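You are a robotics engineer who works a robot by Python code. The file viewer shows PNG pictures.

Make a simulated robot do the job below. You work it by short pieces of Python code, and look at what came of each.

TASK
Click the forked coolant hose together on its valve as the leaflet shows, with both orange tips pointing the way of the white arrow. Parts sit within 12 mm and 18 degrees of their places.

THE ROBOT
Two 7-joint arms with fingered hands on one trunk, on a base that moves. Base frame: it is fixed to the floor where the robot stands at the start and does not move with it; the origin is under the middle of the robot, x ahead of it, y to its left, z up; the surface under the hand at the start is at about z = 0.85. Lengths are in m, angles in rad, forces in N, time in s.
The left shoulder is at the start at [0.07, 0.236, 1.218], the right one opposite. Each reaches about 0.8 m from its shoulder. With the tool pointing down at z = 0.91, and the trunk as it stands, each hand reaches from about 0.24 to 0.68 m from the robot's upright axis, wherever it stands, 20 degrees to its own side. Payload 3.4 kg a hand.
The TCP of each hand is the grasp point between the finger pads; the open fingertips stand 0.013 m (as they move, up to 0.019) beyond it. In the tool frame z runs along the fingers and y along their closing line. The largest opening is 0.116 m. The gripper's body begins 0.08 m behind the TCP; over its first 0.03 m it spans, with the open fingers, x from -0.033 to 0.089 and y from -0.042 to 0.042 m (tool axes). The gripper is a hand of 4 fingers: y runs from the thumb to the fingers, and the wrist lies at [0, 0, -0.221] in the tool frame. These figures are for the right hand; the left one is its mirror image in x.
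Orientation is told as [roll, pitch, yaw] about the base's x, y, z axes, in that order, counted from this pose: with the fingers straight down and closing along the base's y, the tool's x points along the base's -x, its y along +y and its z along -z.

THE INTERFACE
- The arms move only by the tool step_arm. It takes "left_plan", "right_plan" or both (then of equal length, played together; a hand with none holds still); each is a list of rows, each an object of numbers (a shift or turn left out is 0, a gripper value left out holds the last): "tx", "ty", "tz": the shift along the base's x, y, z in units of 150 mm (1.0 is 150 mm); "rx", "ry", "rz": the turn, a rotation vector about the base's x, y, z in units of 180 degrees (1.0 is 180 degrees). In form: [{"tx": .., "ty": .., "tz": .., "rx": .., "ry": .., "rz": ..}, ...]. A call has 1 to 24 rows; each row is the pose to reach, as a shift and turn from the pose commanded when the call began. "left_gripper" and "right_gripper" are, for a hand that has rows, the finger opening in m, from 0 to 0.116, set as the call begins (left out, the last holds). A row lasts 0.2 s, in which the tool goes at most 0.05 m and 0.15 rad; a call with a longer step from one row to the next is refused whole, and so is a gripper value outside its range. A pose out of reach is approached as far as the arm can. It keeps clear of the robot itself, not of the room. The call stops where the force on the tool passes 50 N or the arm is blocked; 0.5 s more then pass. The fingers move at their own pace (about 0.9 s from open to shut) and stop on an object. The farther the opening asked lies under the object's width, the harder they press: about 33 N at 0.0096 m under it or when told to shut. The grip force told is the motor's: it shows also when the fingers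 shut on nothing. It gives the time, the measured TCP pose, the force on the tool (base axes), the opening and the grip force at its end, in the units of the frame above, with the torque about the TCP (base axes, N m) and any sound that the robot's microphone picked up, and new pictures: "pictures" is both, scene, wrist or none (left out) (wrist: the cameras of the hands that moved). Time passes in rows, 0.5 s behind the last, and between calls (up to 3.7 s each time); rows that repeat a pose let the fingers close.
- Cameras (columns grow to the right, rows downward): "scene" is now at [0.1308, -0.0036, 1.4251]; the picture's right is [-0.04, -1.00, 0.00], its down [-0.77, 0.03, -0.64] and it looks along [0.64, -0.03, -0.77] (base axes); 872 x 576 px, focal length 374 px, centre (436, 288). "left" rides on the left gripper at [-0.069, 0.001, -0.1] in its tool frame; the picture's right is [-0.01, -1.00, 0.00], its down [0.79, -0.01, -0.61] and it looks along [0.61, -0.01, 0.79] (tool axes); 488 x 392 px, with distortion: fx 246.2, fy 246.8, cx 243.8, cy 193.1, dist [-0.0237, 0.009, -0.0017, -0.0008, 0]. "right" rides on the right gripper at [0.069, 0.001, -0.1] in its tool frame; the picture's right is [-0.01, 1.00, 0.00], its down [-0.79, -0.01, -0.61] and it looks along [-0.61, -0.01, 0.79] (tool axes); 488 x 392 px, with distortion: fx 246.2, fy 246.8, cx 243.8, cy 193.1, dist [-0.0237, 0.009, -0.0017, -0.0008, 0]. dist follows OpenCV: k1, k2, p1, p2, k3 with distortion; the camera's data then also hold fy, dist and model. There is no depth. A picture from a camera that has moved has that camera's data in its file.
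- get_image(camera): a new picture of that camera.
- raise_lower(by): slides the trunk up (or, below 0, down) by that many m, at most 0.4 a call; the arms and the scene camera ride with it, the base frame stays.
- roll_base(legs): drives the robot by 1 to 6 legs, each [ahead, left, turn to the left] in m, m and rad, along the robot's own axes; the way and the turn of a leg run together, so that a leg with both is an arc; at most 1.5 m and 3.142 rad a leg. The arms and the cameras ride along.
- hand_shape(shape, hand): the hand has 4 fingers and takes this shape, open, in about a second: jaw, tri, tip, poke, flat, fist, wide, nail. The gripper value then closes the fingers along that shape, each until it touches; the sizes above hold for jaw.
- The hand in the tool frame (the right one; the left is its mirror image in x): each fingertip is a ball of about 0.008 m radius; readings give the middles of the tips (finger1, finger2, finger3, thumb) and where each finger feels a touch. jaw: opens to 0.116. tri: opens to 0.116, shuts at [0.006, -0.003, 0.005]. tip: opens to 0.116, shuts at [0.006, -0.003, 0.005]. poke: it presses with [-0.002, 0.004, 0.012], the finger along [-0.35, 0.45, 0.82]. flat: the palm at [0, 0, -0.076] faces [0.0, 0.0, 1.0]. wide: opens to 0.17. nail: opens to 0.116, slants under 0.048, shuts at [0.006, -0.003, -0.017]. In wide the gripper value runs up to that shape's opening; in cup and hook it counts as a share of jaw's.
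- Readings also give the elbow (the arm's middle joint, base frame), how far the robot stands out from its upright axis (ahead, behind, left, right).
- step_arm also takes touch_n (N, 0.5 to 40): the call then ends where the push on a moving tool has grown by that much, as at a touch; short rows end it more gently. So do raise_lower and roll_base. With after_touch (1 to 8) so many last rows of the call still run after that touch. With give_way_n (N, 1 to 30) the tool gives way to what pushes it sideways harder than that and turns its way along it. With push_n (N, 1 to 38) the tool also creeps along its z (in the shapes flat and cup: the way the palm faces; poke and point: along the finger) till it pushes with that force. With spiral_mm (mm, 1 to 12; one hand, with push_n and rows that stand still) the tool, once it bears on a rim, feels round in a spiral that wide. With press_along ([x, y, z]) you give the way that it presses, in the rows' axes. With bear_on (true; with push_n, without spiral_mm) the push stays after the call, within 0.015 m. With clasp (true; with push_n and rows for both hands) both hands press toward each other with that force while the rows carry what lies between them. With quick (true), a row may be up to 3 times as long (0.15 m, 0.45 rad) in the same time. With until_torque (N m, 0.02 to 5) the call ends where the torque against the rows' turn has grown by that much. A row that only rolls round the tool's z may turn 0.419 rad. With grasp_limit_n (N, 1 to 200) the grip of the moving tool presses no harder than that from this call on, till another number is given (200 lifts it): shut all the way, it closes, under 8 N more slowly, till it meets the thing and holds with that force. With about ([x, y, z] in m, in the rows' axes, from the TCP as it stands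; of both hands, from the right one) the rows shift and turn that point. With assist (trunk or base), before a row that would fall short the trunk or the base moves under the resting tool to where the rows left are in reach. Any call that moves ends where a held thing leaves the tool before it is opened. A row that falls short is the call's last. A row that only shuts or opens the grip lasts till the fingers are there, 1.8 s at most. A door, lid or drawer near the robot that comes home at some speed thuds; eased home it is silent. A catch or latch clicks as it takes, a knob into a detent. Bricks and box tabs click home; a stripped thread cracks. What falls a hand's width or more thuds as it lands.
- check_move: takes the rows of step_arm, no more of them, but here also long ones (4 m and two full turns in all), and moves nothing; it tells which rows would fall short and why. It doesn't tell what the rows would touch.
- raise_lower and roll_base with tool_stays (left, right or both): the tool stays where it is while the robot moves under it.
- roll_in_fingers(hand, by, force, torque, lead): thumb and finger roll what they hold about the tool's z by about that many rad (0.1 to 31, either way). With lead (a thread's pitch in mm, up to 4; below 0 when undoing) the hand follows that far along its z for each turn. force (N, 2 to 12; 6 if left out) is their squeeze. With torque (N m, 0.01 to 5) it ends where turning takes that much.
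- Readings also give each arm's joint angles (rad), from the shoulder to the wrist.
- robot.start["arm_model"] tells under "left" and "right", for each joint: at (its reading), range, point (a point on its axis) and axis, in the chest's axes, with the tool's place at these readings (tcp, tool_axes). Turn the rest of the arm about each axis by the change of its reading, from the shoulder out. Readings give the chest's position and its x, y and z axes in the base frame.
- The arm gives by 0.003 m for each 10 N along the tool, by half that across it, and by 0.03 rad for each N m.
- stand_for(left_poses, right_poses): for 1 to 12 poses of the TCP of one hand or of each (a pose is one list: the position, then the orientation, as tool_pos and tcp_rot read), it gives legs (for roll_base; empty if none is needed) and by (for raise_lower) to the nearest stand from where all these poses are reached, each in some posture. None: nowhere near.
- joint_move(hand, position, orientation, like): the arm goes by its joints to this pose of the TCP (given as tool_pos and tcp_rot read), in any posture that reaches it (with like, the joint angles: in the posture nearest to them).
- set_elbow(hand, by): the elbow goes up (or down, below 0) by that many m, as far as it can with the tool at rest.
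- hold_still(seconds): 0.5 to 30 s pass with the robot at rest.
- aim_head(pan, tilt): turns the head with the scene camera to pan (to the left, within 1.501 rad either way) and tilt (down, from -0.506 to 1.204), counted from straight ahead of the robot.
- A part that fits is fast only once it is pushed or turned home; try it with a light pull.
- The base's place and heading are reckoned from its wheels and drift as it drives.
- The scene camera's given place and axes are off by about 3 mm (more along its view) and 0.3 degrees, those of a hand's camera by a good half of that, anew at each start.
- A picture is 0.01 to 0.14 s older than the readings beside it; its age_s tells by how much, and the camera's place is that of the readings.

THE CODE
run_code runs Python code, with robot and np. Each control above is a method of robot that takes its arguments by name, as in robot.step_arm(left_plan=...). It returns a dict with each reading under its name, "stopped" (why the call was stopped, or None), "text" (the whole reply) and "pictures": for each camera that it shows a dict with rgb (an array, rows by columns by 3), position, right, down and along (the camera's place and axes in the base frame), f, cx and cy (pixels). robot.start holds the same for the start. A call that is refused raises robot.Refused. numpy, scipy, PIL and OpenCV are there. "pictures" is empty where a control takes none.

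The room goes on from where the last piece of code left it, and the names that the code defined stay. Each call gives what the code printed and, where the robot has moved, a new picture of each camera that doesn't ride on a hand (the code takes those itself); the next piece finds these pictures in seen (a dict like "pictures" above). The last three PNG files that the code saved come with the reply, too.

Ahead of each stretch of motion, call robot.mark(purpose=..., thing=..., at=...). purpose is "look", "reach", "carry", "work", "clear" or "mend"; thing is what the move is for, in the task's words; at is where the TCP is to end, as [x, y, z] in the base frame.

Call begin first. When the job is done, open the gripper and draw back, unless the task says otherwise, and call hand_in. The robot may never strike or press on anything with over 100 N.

Request:
begin()

```text
The code runs in /workdir/runs/start0.
t: 0.0
left_tool_pos: [0.385, 0.1455, 1.2151]
left_tcp_rot: [-0.001, 0.0, 0.002]
left_contact_force: [-0.3, -0.1, -0.2]
left_moment: [-0.03, 0.03, 0.0]
left_width: 0.1158
left_finger_force: 0.2
left_shape: jaw
left_fingertips: [[-0.0192, 0.0656, 0.0048], [0.0192, 0.0662, 0.0055], [0.0188, -0.0659, 0.0054], [-0.02, -0.0658, 0.005]]
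left_joint angles: [1.934, 0.731, -1.278, 1.861, -1.126, 1.983, -0.304]
left_elbow: [0.2729, 0.3991, 1.3059]
right_tool_pos: [0.5204, -0.2311, 1.2232]
right_tcp_rot: [0.0, 0.001, -0.001]
right_contact_force: [-0.5, -0.1, 0.4]
right_moment: [-0.02, 0.0, 0.0]
right_width: 0.1157
right_finger_force: 0.1
right_shape: jaw
right_fingertips: [[0.0192, 0.0654, 0.0047], [-0.0186, 0.066, 0.0051], [-0.0193, -0.066, 0.0058], [0.0193, -0.0669, 0.0049]]
right_joint angles: [1.962, 0.648, -1.436, 1.253, -1.372, 2.012, 2.243]
right_elbow: [0.2859, -0.3779, 1.3122]
trunk travel left (down, up): [-0.725, 0.215]
robot x, y, heading: [-0.0004, 0.0012, 0.002]
stands out: [0.571, 0.263, 0.468, 0.447]
chest position: [0.0041, 0.0002, 1.2187]
chest axes: [[1.0, 0.0, -0.0029], [0.0, 1.0, 0.0001], [0.0029, -0.0001, 1.0]]
head pan, tilt: [-0.044, 0.878]
at 0 s; pictures: scene
```

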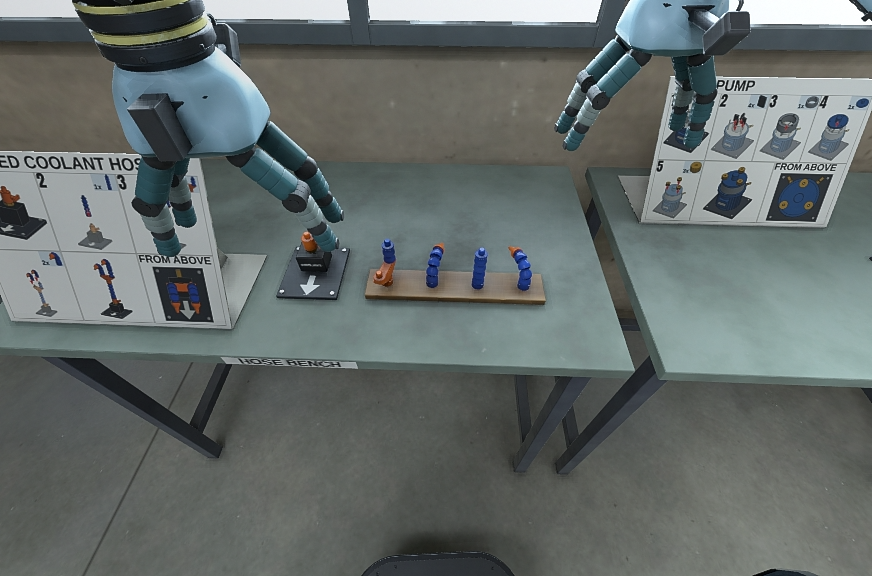

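```python
import numpy as np, cv2, os
from PIL import Image
print(os.getcwd())
print(robot.start.keys())
P={}
for c in ['scene','left','right']:
    r=robot.get_image(camera=c)
    print(r.keys())
    p=r['pictures'][c]
    P[c]=p
    print({k:v for k,v in p.items() if k!='rgb'})
def crop(img,x0,y0,x1,y1,s,name):
    im=Image.fromarray(img[y0:y1,x0:x1]).resize((int((x1-x0)*s),int((y1-y0)*s)),Image.BICUBIC)
    im.save(name)
crop(P['scene']['rgb'],260,210,560,320,5,'a.png')
crop(P['left']['rgb'],0,0,488,392,2,'b.png')
crop(P['right']['rgb'],0,0,488,392,2,'c.png')
print(robot.start['arm_model'])
```

```text
/workdir/runs/start0
dict_keys(['stopped', 'text', 't', 'left_tool_pos', 'left_tcp_rot', 'left_contact_force', 'left_moment', 'left_width', 'left_finger_force', 'left_shape', 'left_fingertips', 'left_joint angles', 'left_elbow', 'right_tool_pos', 'right_tcp_rot', 'right_contact_force', 'right_moment', 'right_width', 'right_finger_force', 'right_shape', 'right_fingertips', 'right_joint angles', 'right_elbow', 'trunk travel left (down, up)', 'robot x, y, heading', 'stands out', 'chest position', 'chest axes', 'head pan, tilt', 'pictures', 'arm_model'])
dict_keys(['stopped', 'text', 'taken', 'pictures'])
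{'position': array([ 0.1308, -0.0036,  1.4251]), 'right': array([-0.0441, -0.999 ,  0.    ]), 'down': array([-0.7708,  0.034 , -0.6361]), 'along': array([ 0.6355, -0.028 , -0.7716]), 'f': 373.5, 'cx': 436.0, 'cy': 288.0, 'age_s': 0.042}
dict_keys(['stopped', 'text', 'taken', 'pictures'])
{'position': array([0.4548, 0.1455, 1.3168]), 'right': array([ 0.011 , -0.9999,  0.0013]), 'down': array([-0.7958, -0.0079,  0.6056]), 'along': array([-0.6055, -0.0077, -0.7957]), 'f': 246.2, 'cx': 243.8, 'cy': 193.1, 'fy': 246.8, 'dist': array([-0.0237,  0.009 , -0.0017, -0.0008,  0.    ]), 'model': 'radial', 'age_s': 0.025}
dict_keys(['stopped', 'text', 'taken', 'pictures'])
{'position': array([ 0.4517, -0.2287,  1.3256]), 'right': array([ 8.7e-03,  1.0e+00, -2.0e-04]), 'down': array([ 0.7957, -0.0069,  0.6056]), 'along': array([ 0.6056, -0.0054, -0.7958]), 'f': 246.2, 'cx': 243.8, 'cy': 193.1, 'fy': 246.8, 'dist': array([-0.0237,  0.009 , -0.0017, -0.0008,  0.    ]), 'model': 'radial', 'age_s': 0.038}
{'left': {'at': [1.93365, 0.73129, -1.27688, 1.8607, -1.12644, 1.98252, -0.30404], 'range': [[-1.15192, 2.96706], [-0.40143, 2.56563], [-2.56563, 2.56563], [0.03491, 2.51327], [-2.86234, 2.86234], [-2.00713, 2.00713], [-3.00197, 3.00197]], 'point': [[0.0664, 0.1694, 0.0003], [0.0664, 0.2363, 0.0003], [0.1234, 0.2911, 0.0221], [0.2707, 0.3985, 0.0874], [0.3204, 0.3262, 0.1378], [0.377, 0.1459, 0.2209], [0.3773, 0.1459, 0.1659]], 'axis': [[0.0, -1.0, 0.0001], [-0.3577, 0.0001, 0.9338], [-0.695, -0.6679, -0.2661], [0.523, -0.2157, -0.8246], [-0.2741, 0.8735, -0.4024], [0.9535, 0.3013, 0.0046], [-0.0051, 0.0008, 1.0]], 'slides': [False, False, False, False, False, False, False], 'tcp': [0.3781, 0.1457, -0.0005], 'tool_axes': [[-1.0, -0.002, -0.0051], [-0.002, 1.0, -0.0008], [0.0051, -0.0008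, -1.0]]}, 'right': {'at': [1.96158, 0.64717, -1.43728, 1.25367, -1.37235, 2.01149, 2.24292], 'range': [[-1.15192, 2.96706], [-0.40143, 2.56563], [-2.56563, 2.56563], [0.03491, 2.51327], [-2.86234, 2.86234], [-2.00713, 2.00713], [-3.00197, 3.00197]], 'point': [[0.0664, -0.169, 0.0003], [0.0664, -0.2359, 0.0003], [0.1269, -0.2854, 0.0254], [0.2823, -0.3782, 0.0941], [0.3664, -0.3469, 0.1411], [0.512, -0.2307, 0.2298], [0.5123, -0.2307, 0.1748]], 'axis': [[0.0, -1.0, 0.0001], [0.3836, -0.0001, -0.9235], [0.7367, -0.6029, 0.3061], [-0.4544, -0.1061, 0.8845], [0.7056, 0.5633, 0.43], [-0.6227, 0.7824, -0.0031], [0.0049, -0.0001, -1.0]], 'slides': [False, False, False, False, False, False, False], 'tcp': [0.5131, -0.2307, 0.0084], 'tool_axes': [[-1.0, -0.0002, -0.0049], [-0.0002, 1.0, -0.0001], [0.0049, -0.0001, -1.0]]}}
at 0 s; pictures: a.png, b.png, c.png
```

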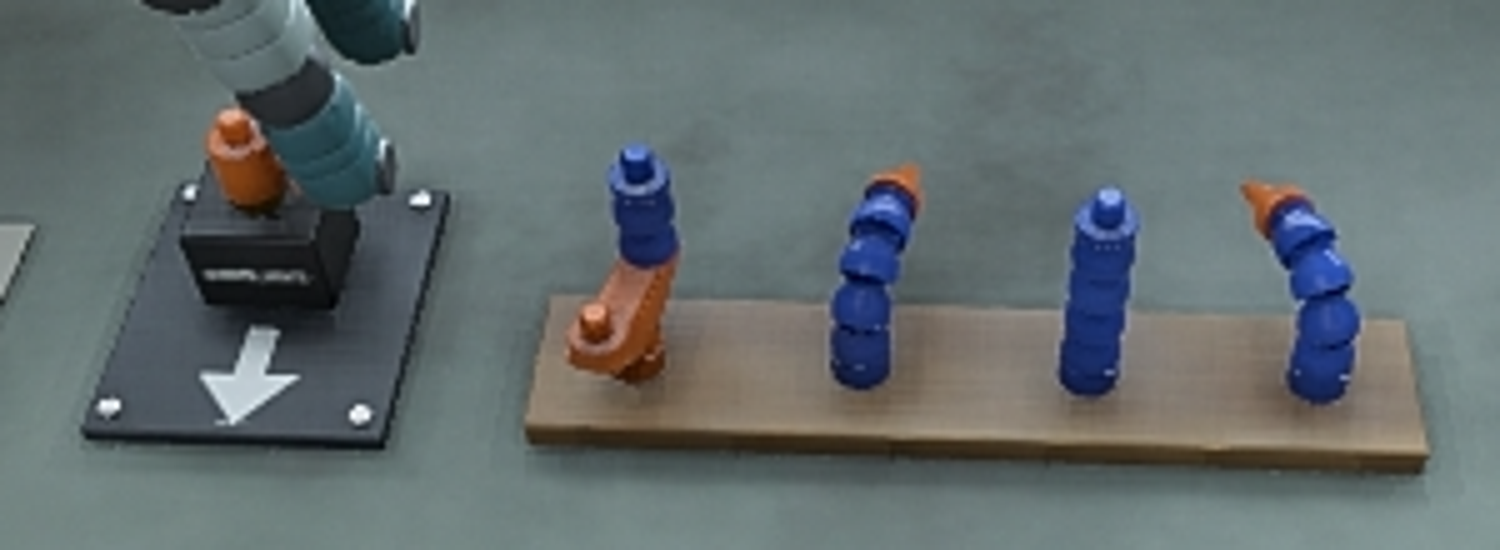

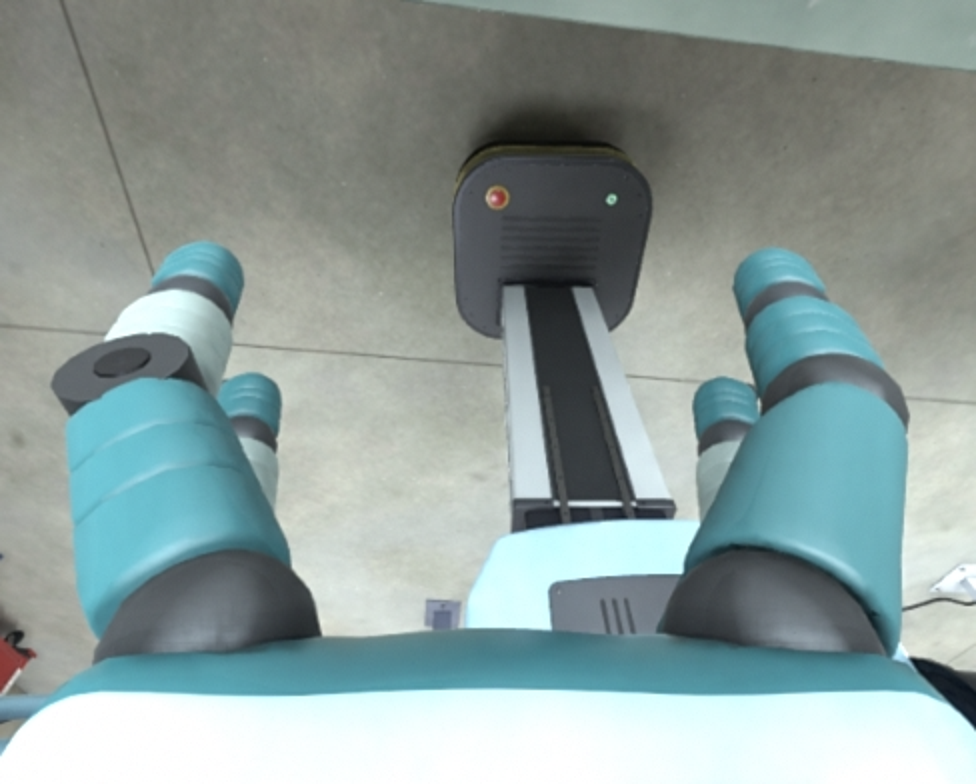

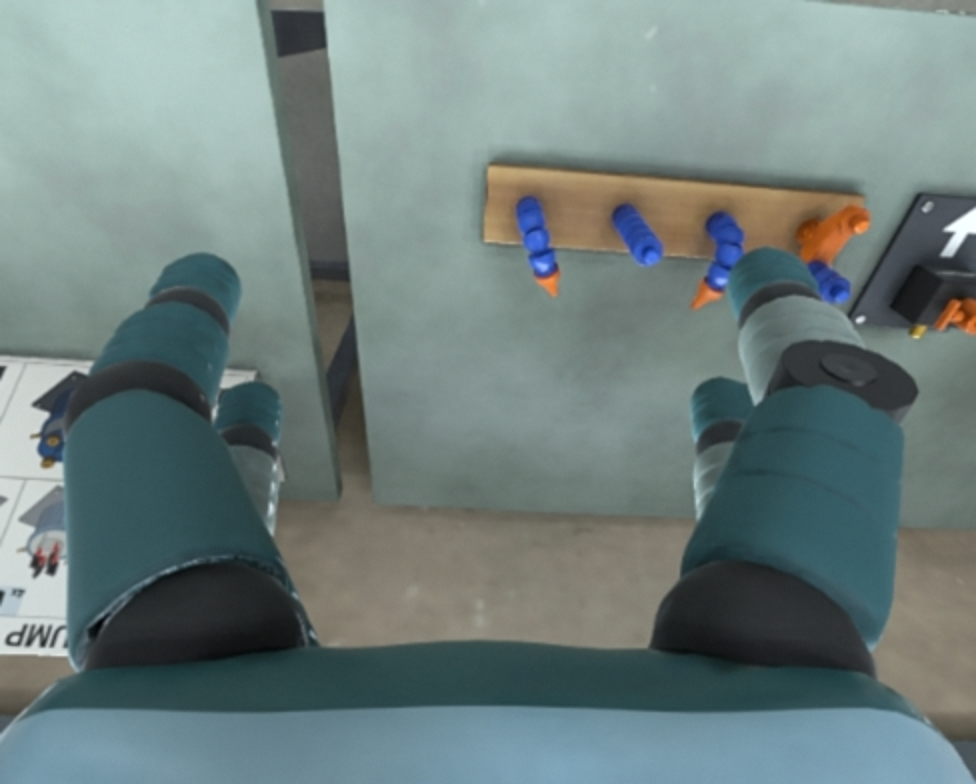

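```python
crop(P['scene']['rgb'],0,140,270,340,5,'a.png')
print(robot.start['text'])
```

```text
t: 0.0
left_tool_pos: [0.385, 0.1455, 1.2151]
left_tcp_rot: [-0.001, 0.0, 0.002]
left_contact_force: [-0.3, -0.1, -0.2]
left_moment: [-0.03, 0.03, 0.0]
left_width: 0.1158
left_finger_force: 0.2
left_shape: jaw
left_fingertips: [[-0.0192, 0.0656, 0.0048], [0.0192, 0.0662, 0.0055], [0.0188, -0.0659, 0.0054], [-0.02, -0.0658, 0.005]]
left_joint angles: [1.934, 0.731, -1.278, 1.861, -1.126, 1.983, -0.304]
left_elbow: [0.2729, 0.3991, 1.3059]
right_tool_pos: [0.5204, -0.2311, 1.2232]
right_tcp_rot: [0.0, 0.001, -0.001]
right_contact_force: [-0.5, -0.1, 0.4]
right_moment: [-0.02, 0.0, 0.0]
right_width: 0.1157
right_finger_force: 0.1
right_shape: jaw
right_fingertips: [[0.0192, 0.0654, 0.0047], [-0.0186, 0.066, 0.0051], [-0.0193, -0.066, 0.0058], [0.0193, -0.0669, 0.0049]]
right_joint angles: [1.962, 0.648, -1.436, 1.253, -1.372, 2.012, 2.243]
right_elbow: [0.2859, -0.3779, 1.3122]
trunk travel left (down, up): [-0.725, 0.215]
robot x, y, heading: [-0.0004, 0.0012, 0.002]
stands out: [0.571, 0.263, 0.468, 0.447]
chest position: [0.0041, 0.0002, 1.2187]
chest axes: [[1.0, 0.0, -0.0029], [0.0, 1.0, 0.0001], [0.0029, -0.0001, 1.0]]
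head pan, tilt: [-0.044, 0.878]
at 0 s; pictures: a.png
```

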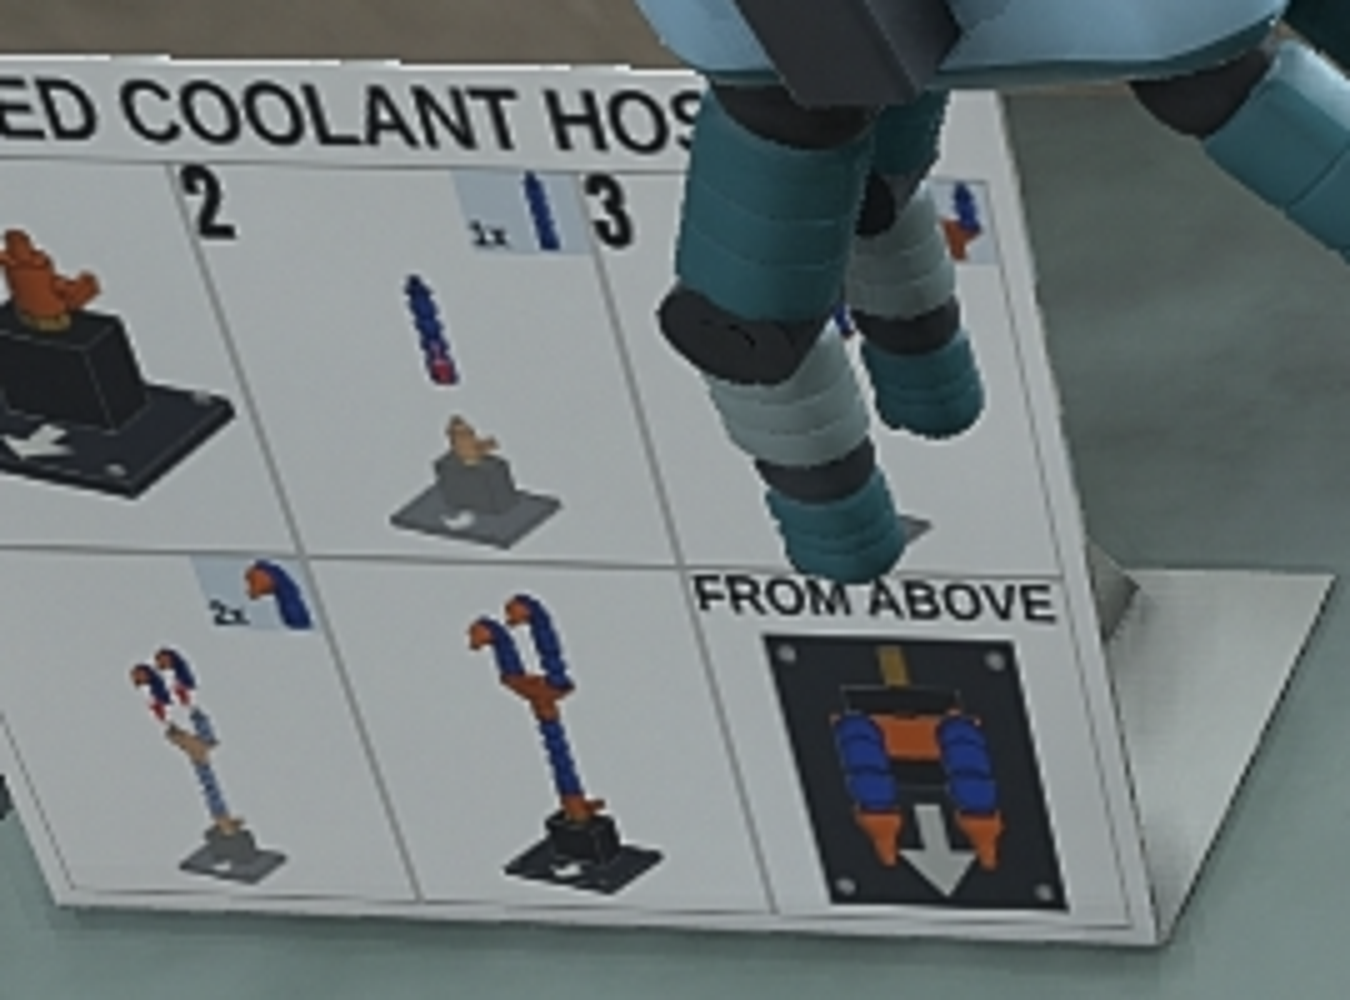

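```python
from scipy.spatial.transform import Rotation as Rot, Slerp
np.set_printoptions(precision=4,suppress=True,linewidth=160)
R0=np.diag([-1.,1,-1])
def Rrpy(rpy): return Rot.from_euler('xyz',rpy).as_matrix()@R0
def rpy_of(R): return Rot.from_matrix(R@R0.T).as_euler('xyz')
def camR(p): return np.array([p['right'],p['down'],p['along']])
def K_of(p): return np.array([[p['f'],0,p['cx']],[0,p.get('fy',p['f']),p['cy']],[0,0,1.]])
def D_of(p): return np.array(p.get('dist',np.zeros(5)),float)
def ray(p,u,v):
    q=cv2.undistortPoints(np.array([[[u,v]]],float),K_of(p),D_of(p))[0,0]
    d=camR(p).T@np.array([q[0],q[1],1.]); return d/np.linalg.norm(d)
def onz(p,u,v,z):
    d=ray(p,u,v); o=np.array(p['position']); return o+d*(z-o[2])/d[2]
def proj(p,X):
    X=np.atleast_2d(np.array(X,float)); c=(X-np.array(p['position']))@camR(p).T
    uv,_=cv2.projectPoints(c,np.zeros(3),np.zeros(3),K_of(p),D_of(p)); return uv[:,0,:]
def tri(obs):
    A=np.zeros((3,3));b=np.zeros(3)
    for p,u,v in obs:
        d=ray(p,u,v);M=np.eye(3)-np.outer(d,d);A+=M;b+=M@np.array(p['position'])
    X=np.linalg.solve(A,b)
    return X,[proj(p,X)[0]-np.array([u,v]) for p,u,v in obs]
S0=P['scene'];RW0=P['right']
for n,(u,v) in dict(plateFL=(276.5,297),plateFR=(337,298.5),plateBR=(350,248.5),rackFL=(365,298),rackFR=(545,304),edge1=(0,353),edge2=(632,373),leafR=(231,329),leafL=(12,321)).items():
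    print(n,onz(S0,u,v,0.85))
print('straight top',tri([(S0,481.5,249.5),(RW0,326,128.5)]))
print('Y blue top',tri([(S0,387,241),(RW0,420.5,146)]))
print('Y bare top',tri([(S0,378.8,273),(RW0,430.5,108)]))
print('tip A',tri([(S0,442.5,243),(RW0,347,154)]))
print('tip B',tri([(S0,509,247),(RW0,277.5,147.5)]))
print('rack corner',tri([(S0,545.5,301),(RW0,244.5,82.5)]))
cmd={'left':(np.array(robot.start['left_tool_pos']),Rrpy(robot.start['left_tcp_rot'])),
     'right':(np.array(robot.start['right_tool_pos']),Rrpy(robot.start['right_tcp_rot']))}
def row(dp,rv):
    return dict(tx=float(dp[0]/.15),ty=float(dp[1]/.15),tz=float(dp[2]/.15),rx=float(rv[0]/np.pi),ry=float(rv[1]/np.pi),rz=float(rv[2]/np.pi))
r=robot.check_move(left_plan=[row(np.array([0.22,0.40,1.10])-cmd['left'][0],[0,0,0.5])])
print(r['text'])
```

```text
plateFL [0.5954 0.2883 0.85  ]
plateFR [0.5865 0.1696 0.85  ]
plateBR [0.7246 0.1584 0.85  ]
rackFL [0.5853 0.1151 0.85  ]
rackFR [ 0.5553 -0.2326  0.85  ]
edge1 [0.4912 0.7421 0.85  ]
edge2 [ 0.405  -0.3453  0.85  ]
leafR [0.5239 0.3546 0.85  ]
leafL [0.5598 0.7669 0.85  ]
straight top (array([ 0.6032, -0.1034,  0.9582]), [array([-1.0958, -1.2071]), array([-1.1722, -1.4215])])
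Y blue top (array([0.638 , 0.065 , 0.9522]), [array([-0.5521, -0.8511]), array([-0.6764, -0.9045])])
Y bare top (array([0.5871, 0.0802, 0.9194]), [array([-0.0063,  0.0211]), array([0.021 , 0.0047])])
tip A (array([ 0.6724, -0.0383,  0.9119]), [array([-1.0687, -1.4638]), array([-1.1356, -1.5401])])
tip B (array([ 0.6616, -0.1698,  0.9053]), [array([-1.3102, -1.2789]), array([-1.2781, -1.4453])])
rack corner (array([ 0.5589, -0.2304,  0.8572]), [array([-1.2332, -0.7328]), array([-1.141 , -0.9858])])
every row is in reach
left fingertips at the last pose, as now bent (base frame): [[0.204, 0.467, 1.096], [0.17, 0.449, 1.096], [0.234, 0.333, 1.096], [0.267, 0.351, 1.096]]
at 0 s; pictures: scene
```

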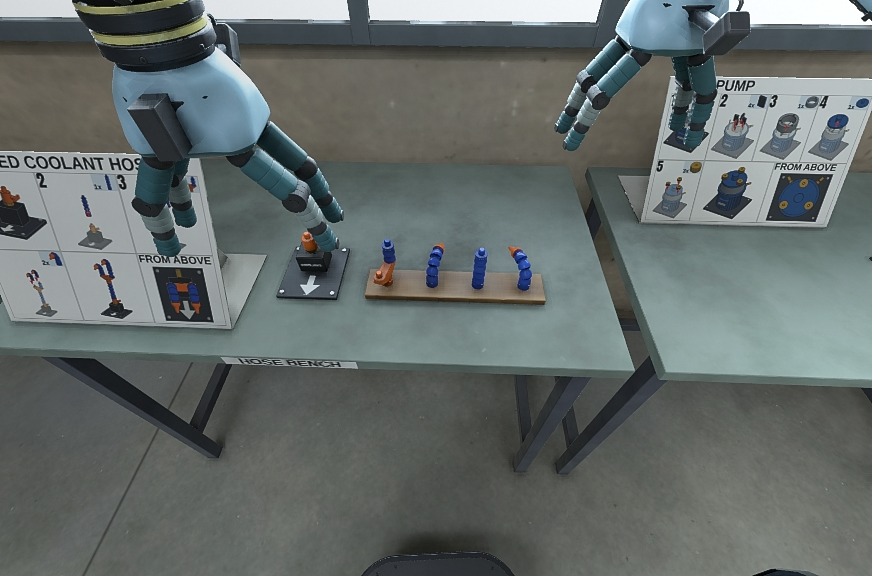

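```python
from scipy.interpolate import CubicSpline, PchipInterpolator
LOG=[]
def ease(n,a=0.3):
    # trapezoid-like smooth profile, n rows
    t=np.linspace(0,1,2001); v=np.minimum(1,np.minimum(t,1-t)/a); v=0.5-0.5*np.cos(np.pi*v)
    s=np.cumsum(v); s-=s[0]; s/=s[-1]
    return np.interp(np.arange(1,n+1)/n,t,s)
def mkrows(hand,poses):
    p0,Ra=cmd[hand]
    return [row(p-p0,Rot.from_matrix(R@Ra.T).as_rotvec()) for p,R in poses]
def line(hand,p1,R1=None,n=None,vmax=0.04,wmax=0.13,a=0.3):
    p0,Ra=cmd[hand]; p1=np.array(p1,float)
    if R1 is None: R1=Ra
    rv=Rot.from_matrix(R1@Ra.T).as_rotvec()
    if n is None: n=max(2,int(np.ceil(max(np.linalg.norm(p1-p0)/vmax,np.linalg.norm(rv)/wmax)/(1-a))))
    return [(p0+s*(p1-p0),Rot.from_rotvec(s*rv).as_matrix()@Ra) for s in ease(n,a)]
def brief(r,hand):
    print('t',r['t'],'stopped',r['stopped'])
    for k in ['tool_pos','tcp_rot','contact_force','moment','width','finger_force']:
        print('  ',k,r[hand+'_'+k],end=';')
    print()
def go(hand,poses,grip=None,show=True,**kw):
    global last
    args={hand+'_plan':mkrows(hand,poses)}
    if grip is not None: args[hand+'_gripper']=grip
    r=robot.step_arm(**args,**kw); last=r; LOG.append(r)
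    if r['stopped'] or any(k in kw for k in ('push_n','give_way_n','spiral_mm')):
        cmd[hand]=(np.array(r[hand+'_tool_pos']),Rrpy(r[hand+'_tcp_rot']))
    else: cmd[hand]=poses[-1]
    if show: print('\n'.join(l for l in r['text'].split('\n') if not l.startswith('left' if hand=='right' else 'right') and not l.startswith(('chest','stands','head','robot x','trunk'))))
    return r
robot.mark(purpose='look',thing='leaflet',at=[0.22,0.40,1.10])
r=go('left',line('left',[0.22,0.40,1.10],Rrpy([0,0,0.5])))
S1=robot.get_image(camera='scene')['pictures']['scene']
crop(S1['rgb'],0,140,270,340,5,'a.png')
crop(S1['rgb'],260,210,560,320,5,'b.png')
```

```text
t: 3.6
left_tool_pos: [0.2183, 0.4021, 1.1003]
left_tcp_rot: [0.0, 0.001, 0.5]
left_contact_force: [-0.1, -0.7, -1.0]
left_moment: [0.02, -0.06, -0.01]
left_width: 0.1158
left_finger_force: 0.0
left_shape: jaw
left_fingertips: [[-0.0192, 0.0656, 0.0048], [0.0192, 0.0662, 0.0055], [0.0188, -0.0659, 0.0054], [-0.02, -0.0658, 0.005]]
left_joint angles: [1.698, 2.145, -1.211, 2.482, -1.236, 1.908, -0.691]
left_elbow: [-0.0568, 0.4832, 1.2125]
left joints allow a turn about the tool's z of: [2.269, -3.84]
at 4 s; pictures: scene, a.png, b.png
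```

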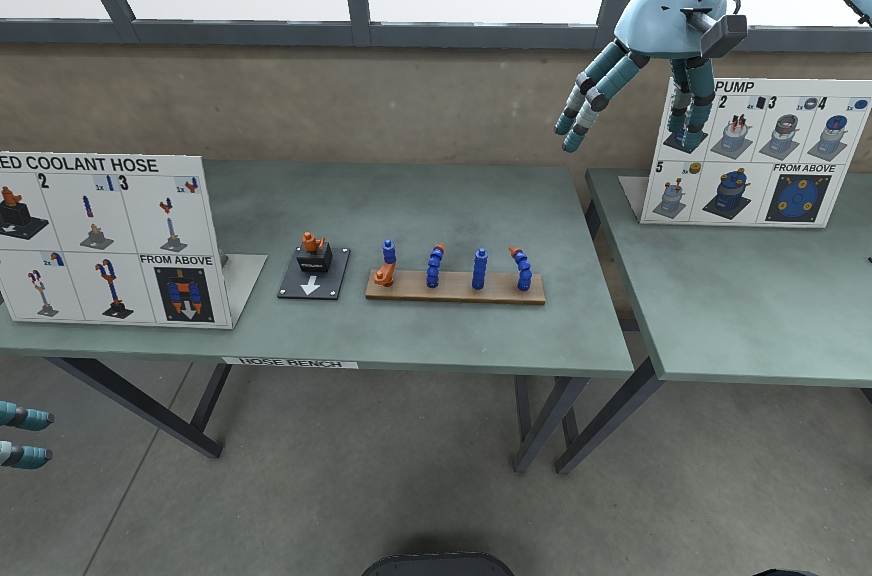

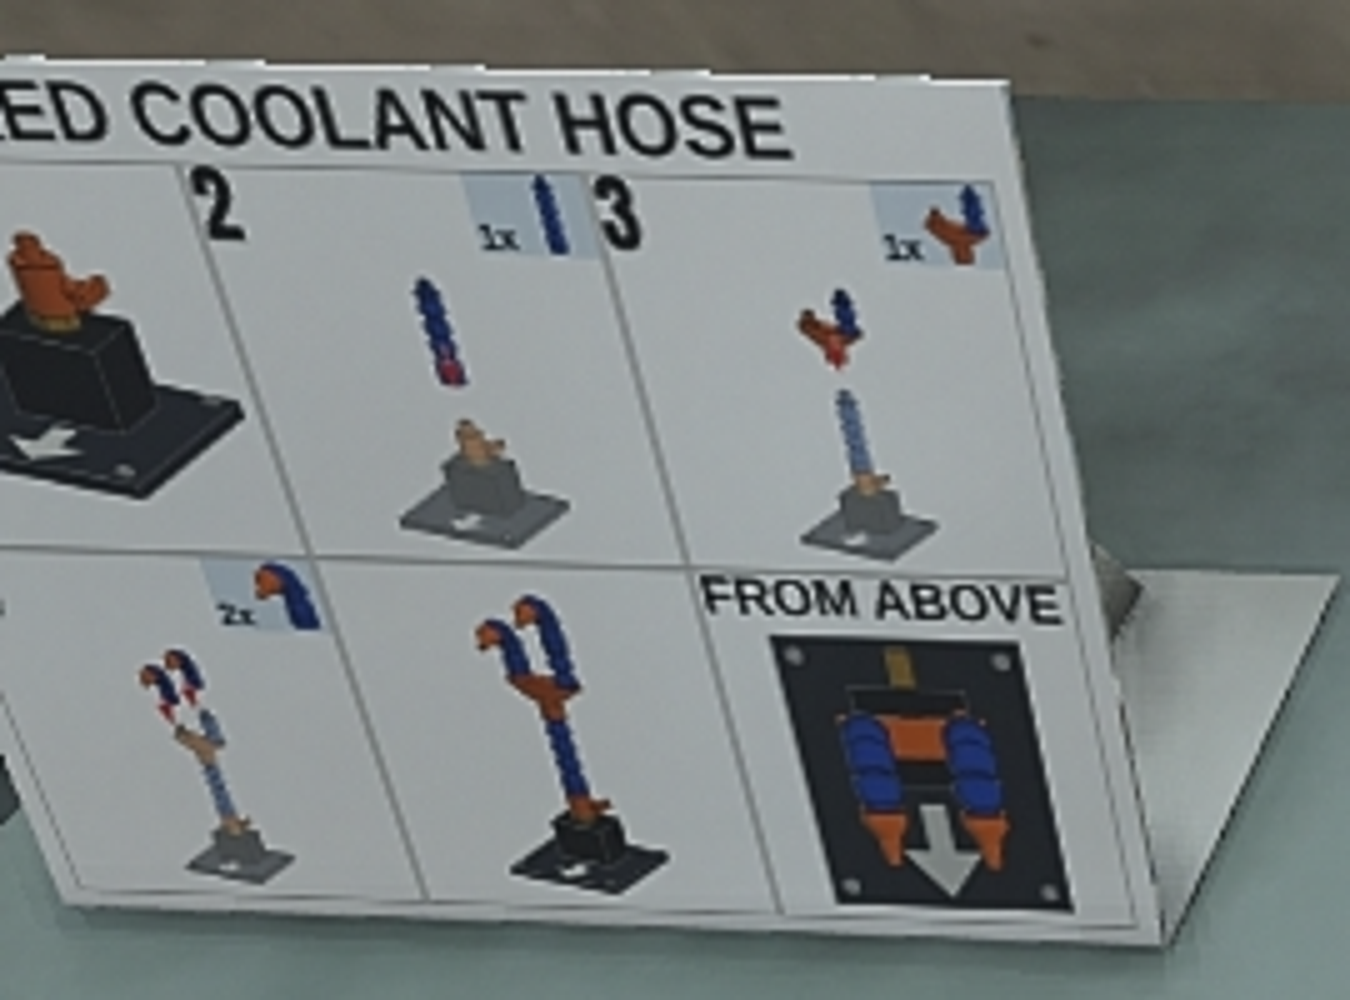

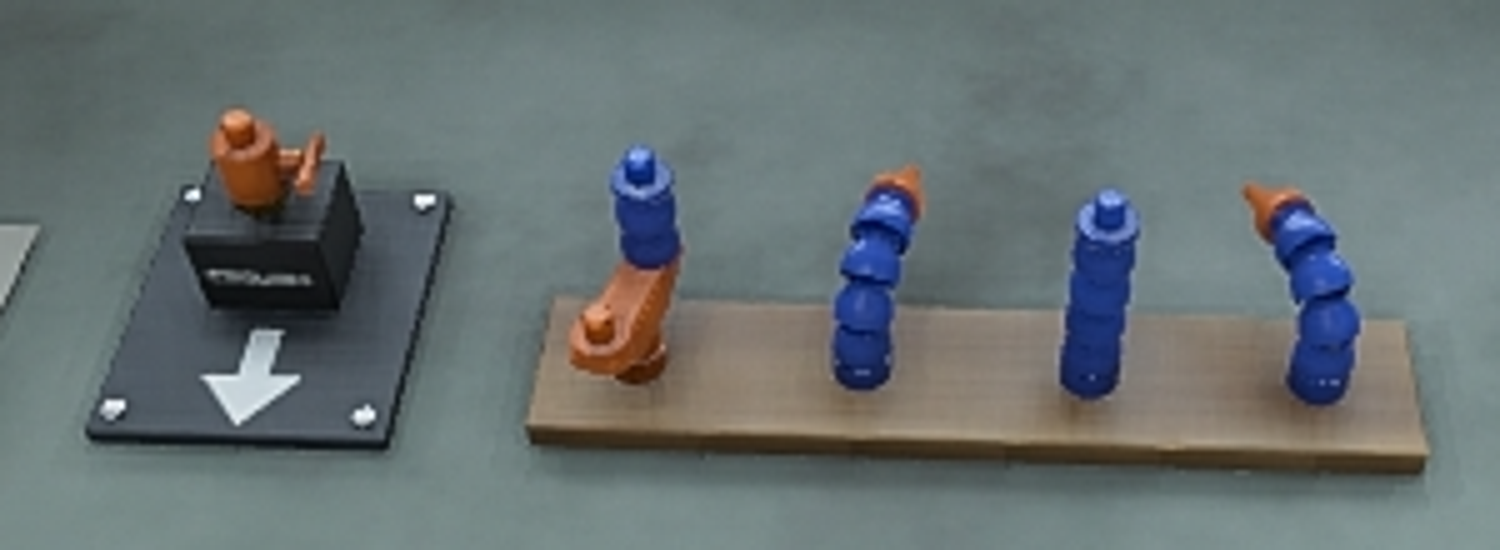

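```python
robot.mark(purpose='reach',thing='hose parts and valve',at=[0.67,-0.05,1.22])
r=robot.roll_base(legs=[[0.15,0.18,0.0]])
print(r['text'])
for h in ('left','right'): cmd[h]=(np.array(r[h+'_tool_pos']),Rrpy(r[h+'_tcp_rot']))
S2=robot.get_image(camera='scene')['pictures']['scene']
RW2=robot.get_image(camera='right')['pictures']['right']
print({k:v for k,v in S2.items() if k!='rgb'})
crop(S2['rgb'],0,130,380,460,4,'a.png')
crop(S2['rgb'],350,260,750,420,4,'b.png')
crop(RW2['rgb'],0,0,488,392,2,'c.png')
```

```text
t: 5.9
left_tool_pos: [0.3701, 0.5891, 1.1008]
left_tcp_rot: [0.003, 0.002, 0.501]
left_contact_force: [-0.2, -0.7, 0.3]
left_moment: [-0.02, 0.02, -0.02]
left_width: 0.1158
left_finger_force: 0.0
left_shape: jaw
left_fingertips: [[-0.0192, 0.0656, 0.0048], [0.0192, 0.0662, 0.0055], [0.0188, -0.0659, 0.0054], [-0.02, -0.0658, 0.005]]
left_joint angles: [1.696, 2.145, -1.21, 2.482, -1.234, 1.909, -0.691]
left_elbow: [0.0976, 0.6666, 1.2164]
right_tool_pos: [0.6734, -0.0404, 1.223]
right_tcp_rot: [-0.003, 0.003, 0.003]
right_contact_force: [0.6, 1.1, 0.1]
right_moment: [-0.01, 0.0, 0.02]
right_width: 0.1157
right_finger_force: 0.1
right_shape: jaw
right_fingertips: [[0.0192, 0.0654, 0.0047], [-0.0186, 0.066, 0.0051], [-0.0193, -0.066, 0.0058], [0.0193, -0.0669, 0.0049]]
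right_joint angles: [1.957, 0.646, -1.44, 1.25, -1.375, 2.009, 2.239]
right_elbow: [0.4425, -0.1897, 1.3148]
trunk travel left (down, up): [-0.726, 0.214]
robot x, y, heading: [0.1512, 0.1857, 0.002]
stands out: [0.572, 0.263, 0.548, 0.444]
chest position: [0.1556, 0.1889, 1.2204]
chest axes: [[1.0, 0.0031, -0.0026], [-0.0031, 1.0, -0.0016], [0.0026, 0.0016, 1.0]]
head pan, tilt: [-0.044, 0.878]
{'position': array([0.2823, 0.1861, 1.4266]), 'right': array([-0.0409, -0.9992,  0.0017]), 'down': array([-0.7707,  0.0304, -0.6364]), 'along': array([ 0.6359, -0.0273, -0.7713]), 'f': 373.5, 'cx': 436.0, 'cy': 288.0, 'age_s': 0.048}
at 6 s; pictures: scene, a.png, b.png, c.png
```

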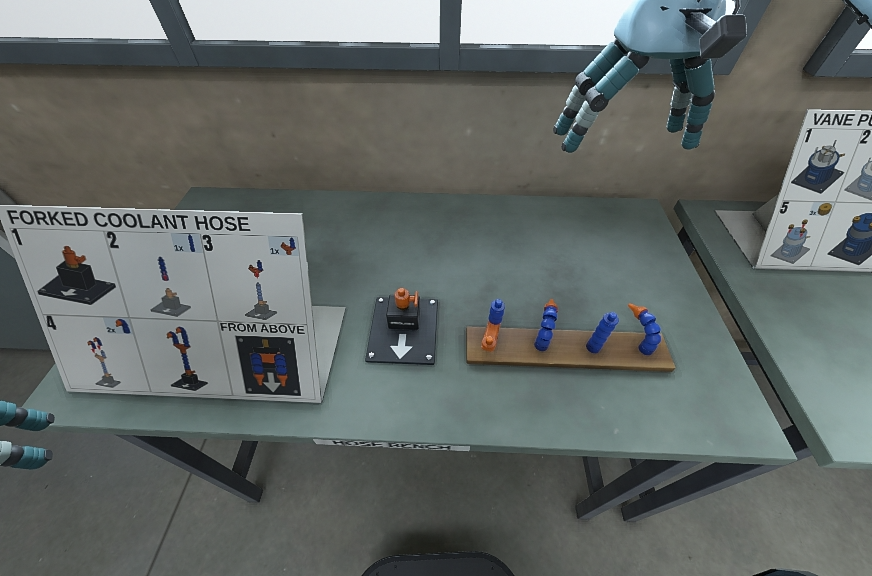

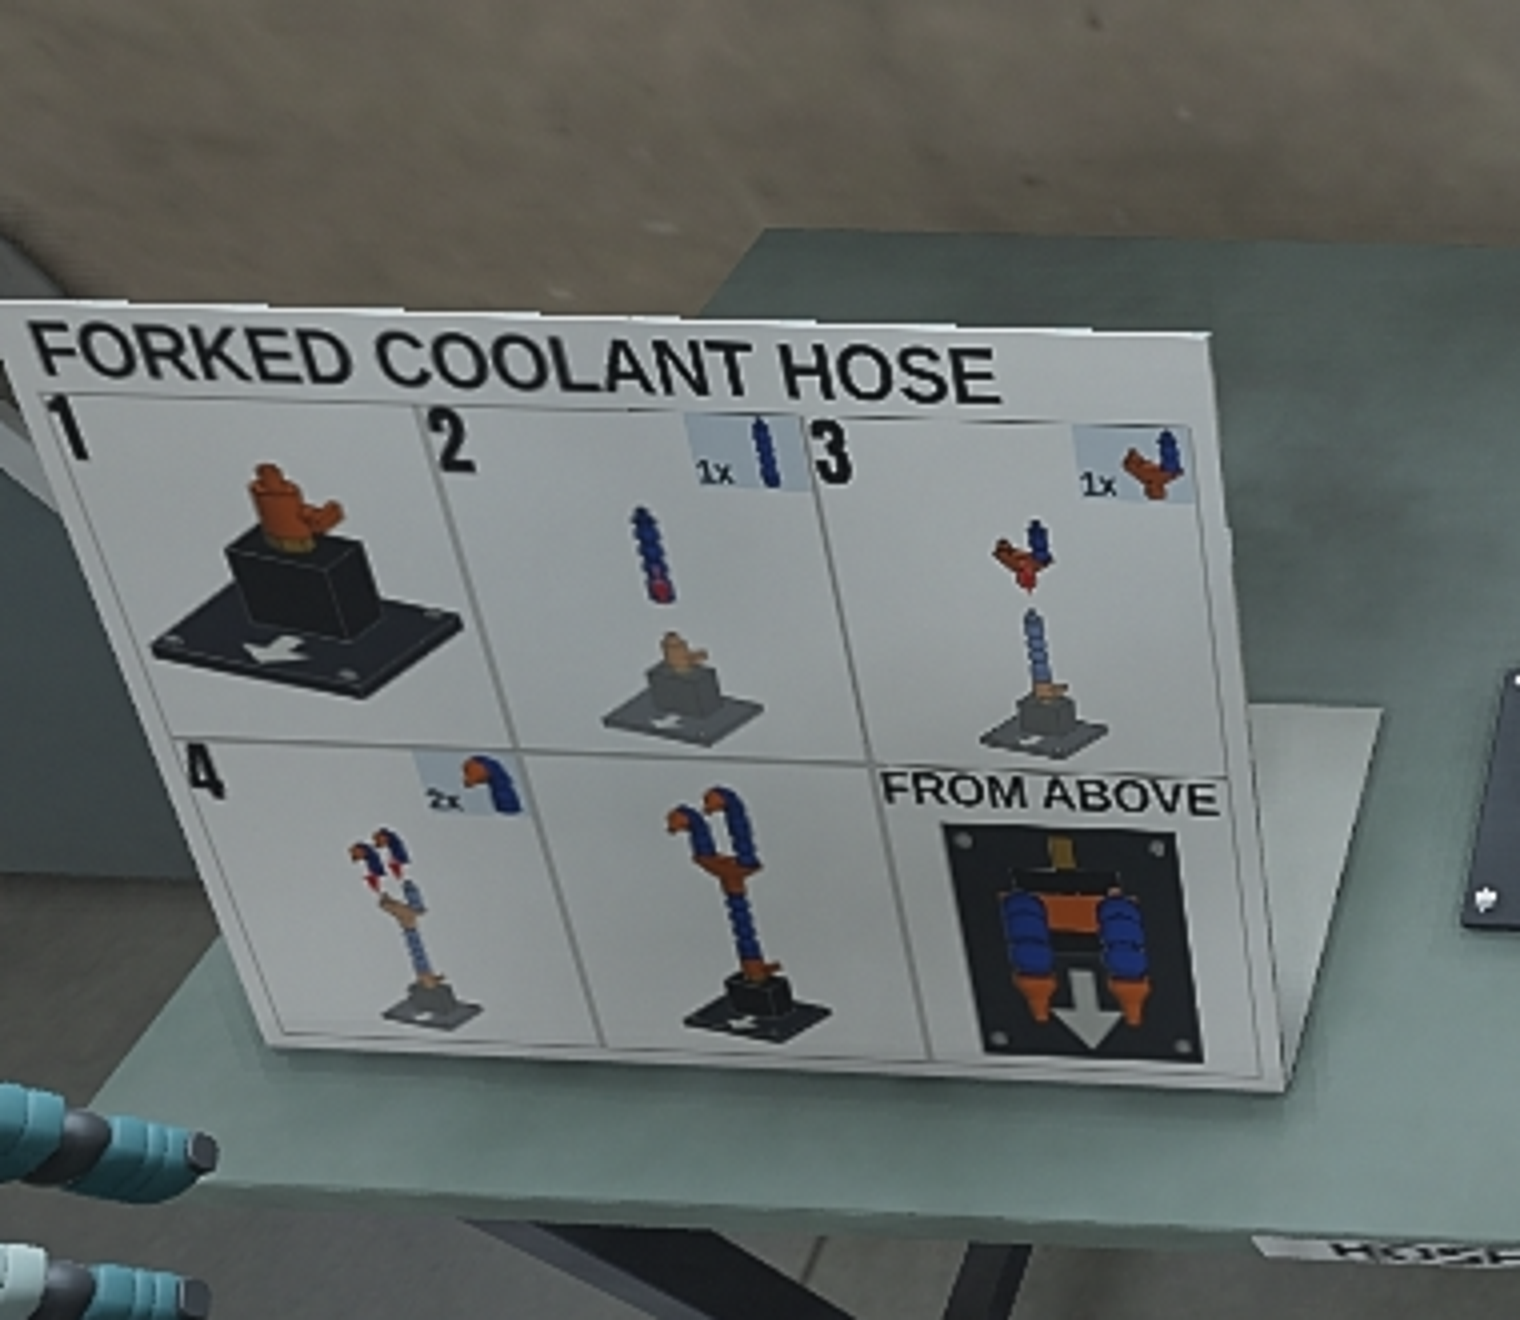

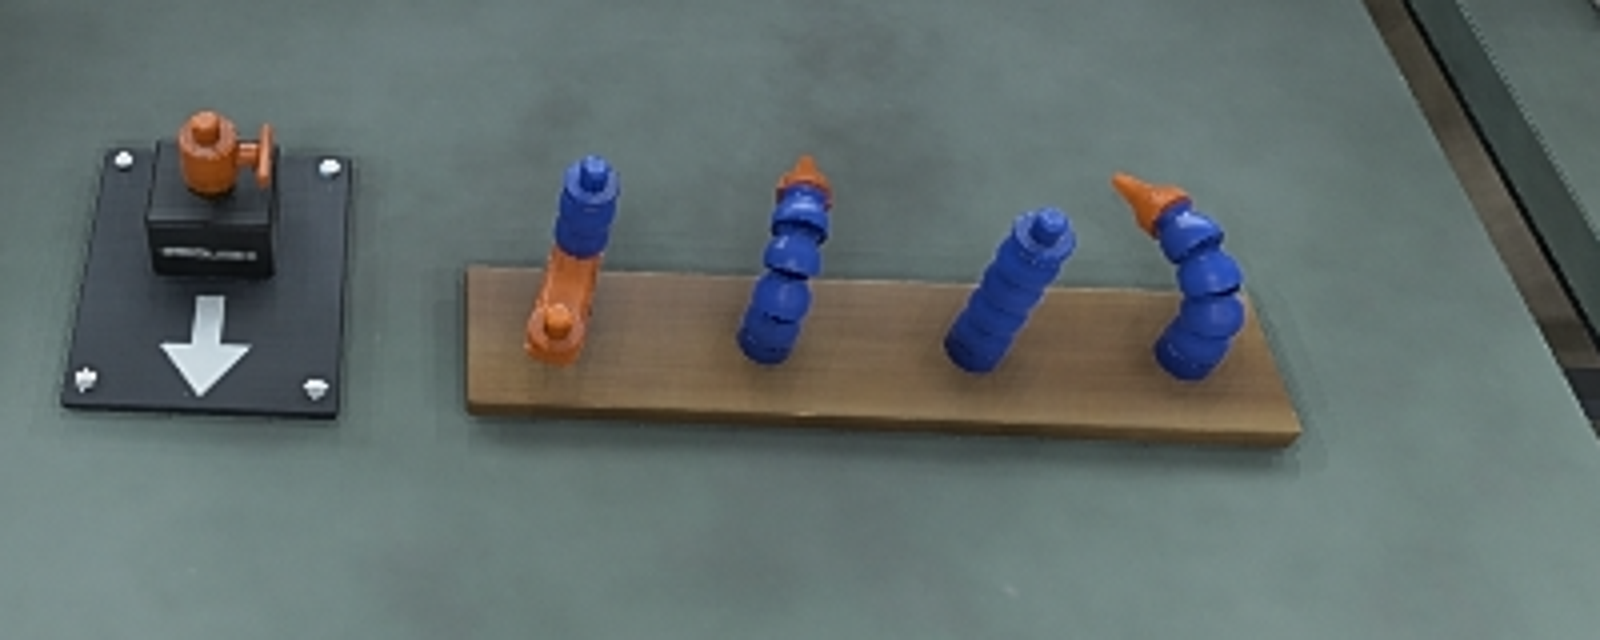

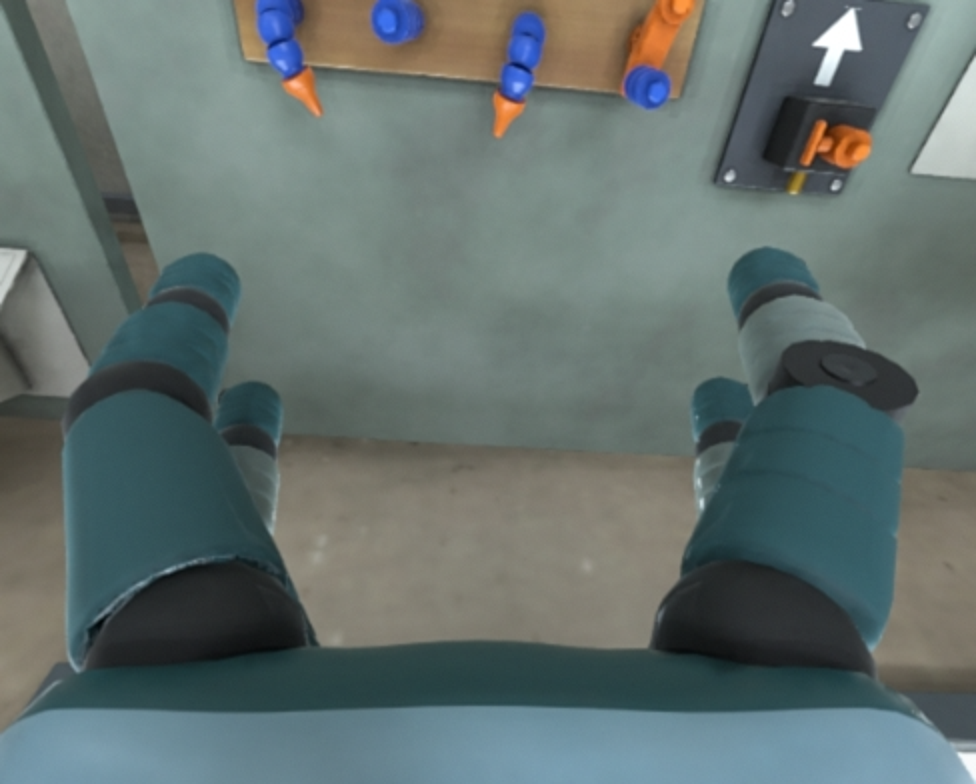

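```python
from PIL import ImageDraw
def snap(cam,n=6):
    ps=[robot.get_image(camera=cam)['pictures'][cam] for i in range(n)]
    p=dict(ps[-1]); p['rgb']=np.clip(np.mean([q['rgb'].astype(float) for q in ps],0)+0.5,0,255).astype(np.uint8); return p
def zoom(p,x0,y0,x1,y1,s,name=None,pts=None,lines=None,step=10,gain=1.0):
    img=p['rgb'] if isinstance(p,dict) else p
    x0,y0,x1,y1=[int(round(v)) for v in (x0,y0,x1,y1)]
    x0=max(x0,0);y0=max(y0,0);x1=min(x1,img.shape[1]);y1=min(y1,img.shape[0])
    a=np.clip(img[y0:y1,x0:x1].astype(float)*gain,0,255).astype(np.uint8)
    im=Image.fromarray(a).resize(((x1-x0)*s,(y1-y0)*s),Image.BICUBIC)
    d=ImageDraw.Draw(im)
    T=lambda u,v:((u-x0+.5)*s,(v-y0+.5)*s)
    for u in range(-(-x0//step)*step,x1,step):
        X=T(u,0)[0]; d.line([X,0,X,8],fill=(255,255,0)); d.text((X+2,8),str(u),fill=(255,255,0))
        for v in range(-(-y0//step)*step,y1,step):
            Y=T(0,v)[1]; d.ellipse([X-1,Y-1,X+1,Y+1],fill=(255,255,0))
    for v in range(-(-y0//step)*step,y1,step):
        Y=T(0,v)[1]; d.line([0,Y,8,Y],fill=(255,255,0)); d.text((10,Y-5),str(v),fill=(255,255,0))
    if pts is not None:
        for u,v in pts:
            X,Y=T(u,v); d.line([X-5,Y,X+5,Y],fill=(0,255,0)); d.line([X,Y-5,X,Y+5],fill=(0,255,0))
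    if lines is not None:
        for L in lines: d.line([T(u,v) for u,v in L],fill=(0,255,0))
    if name: im.save(name)
    return im
S2=snap('scene');RW2=snap('right')
zoom(S2,360,280,520,375,10,'a.png',gain=1.3)
zoom(S2,525,285,685,380,10,'b.png',gain=1.3)
zoom(RW2,290,0,470,105,9,'c.png')
```

```text
at 6 s; pictures: a.png, b.png, c.png
```

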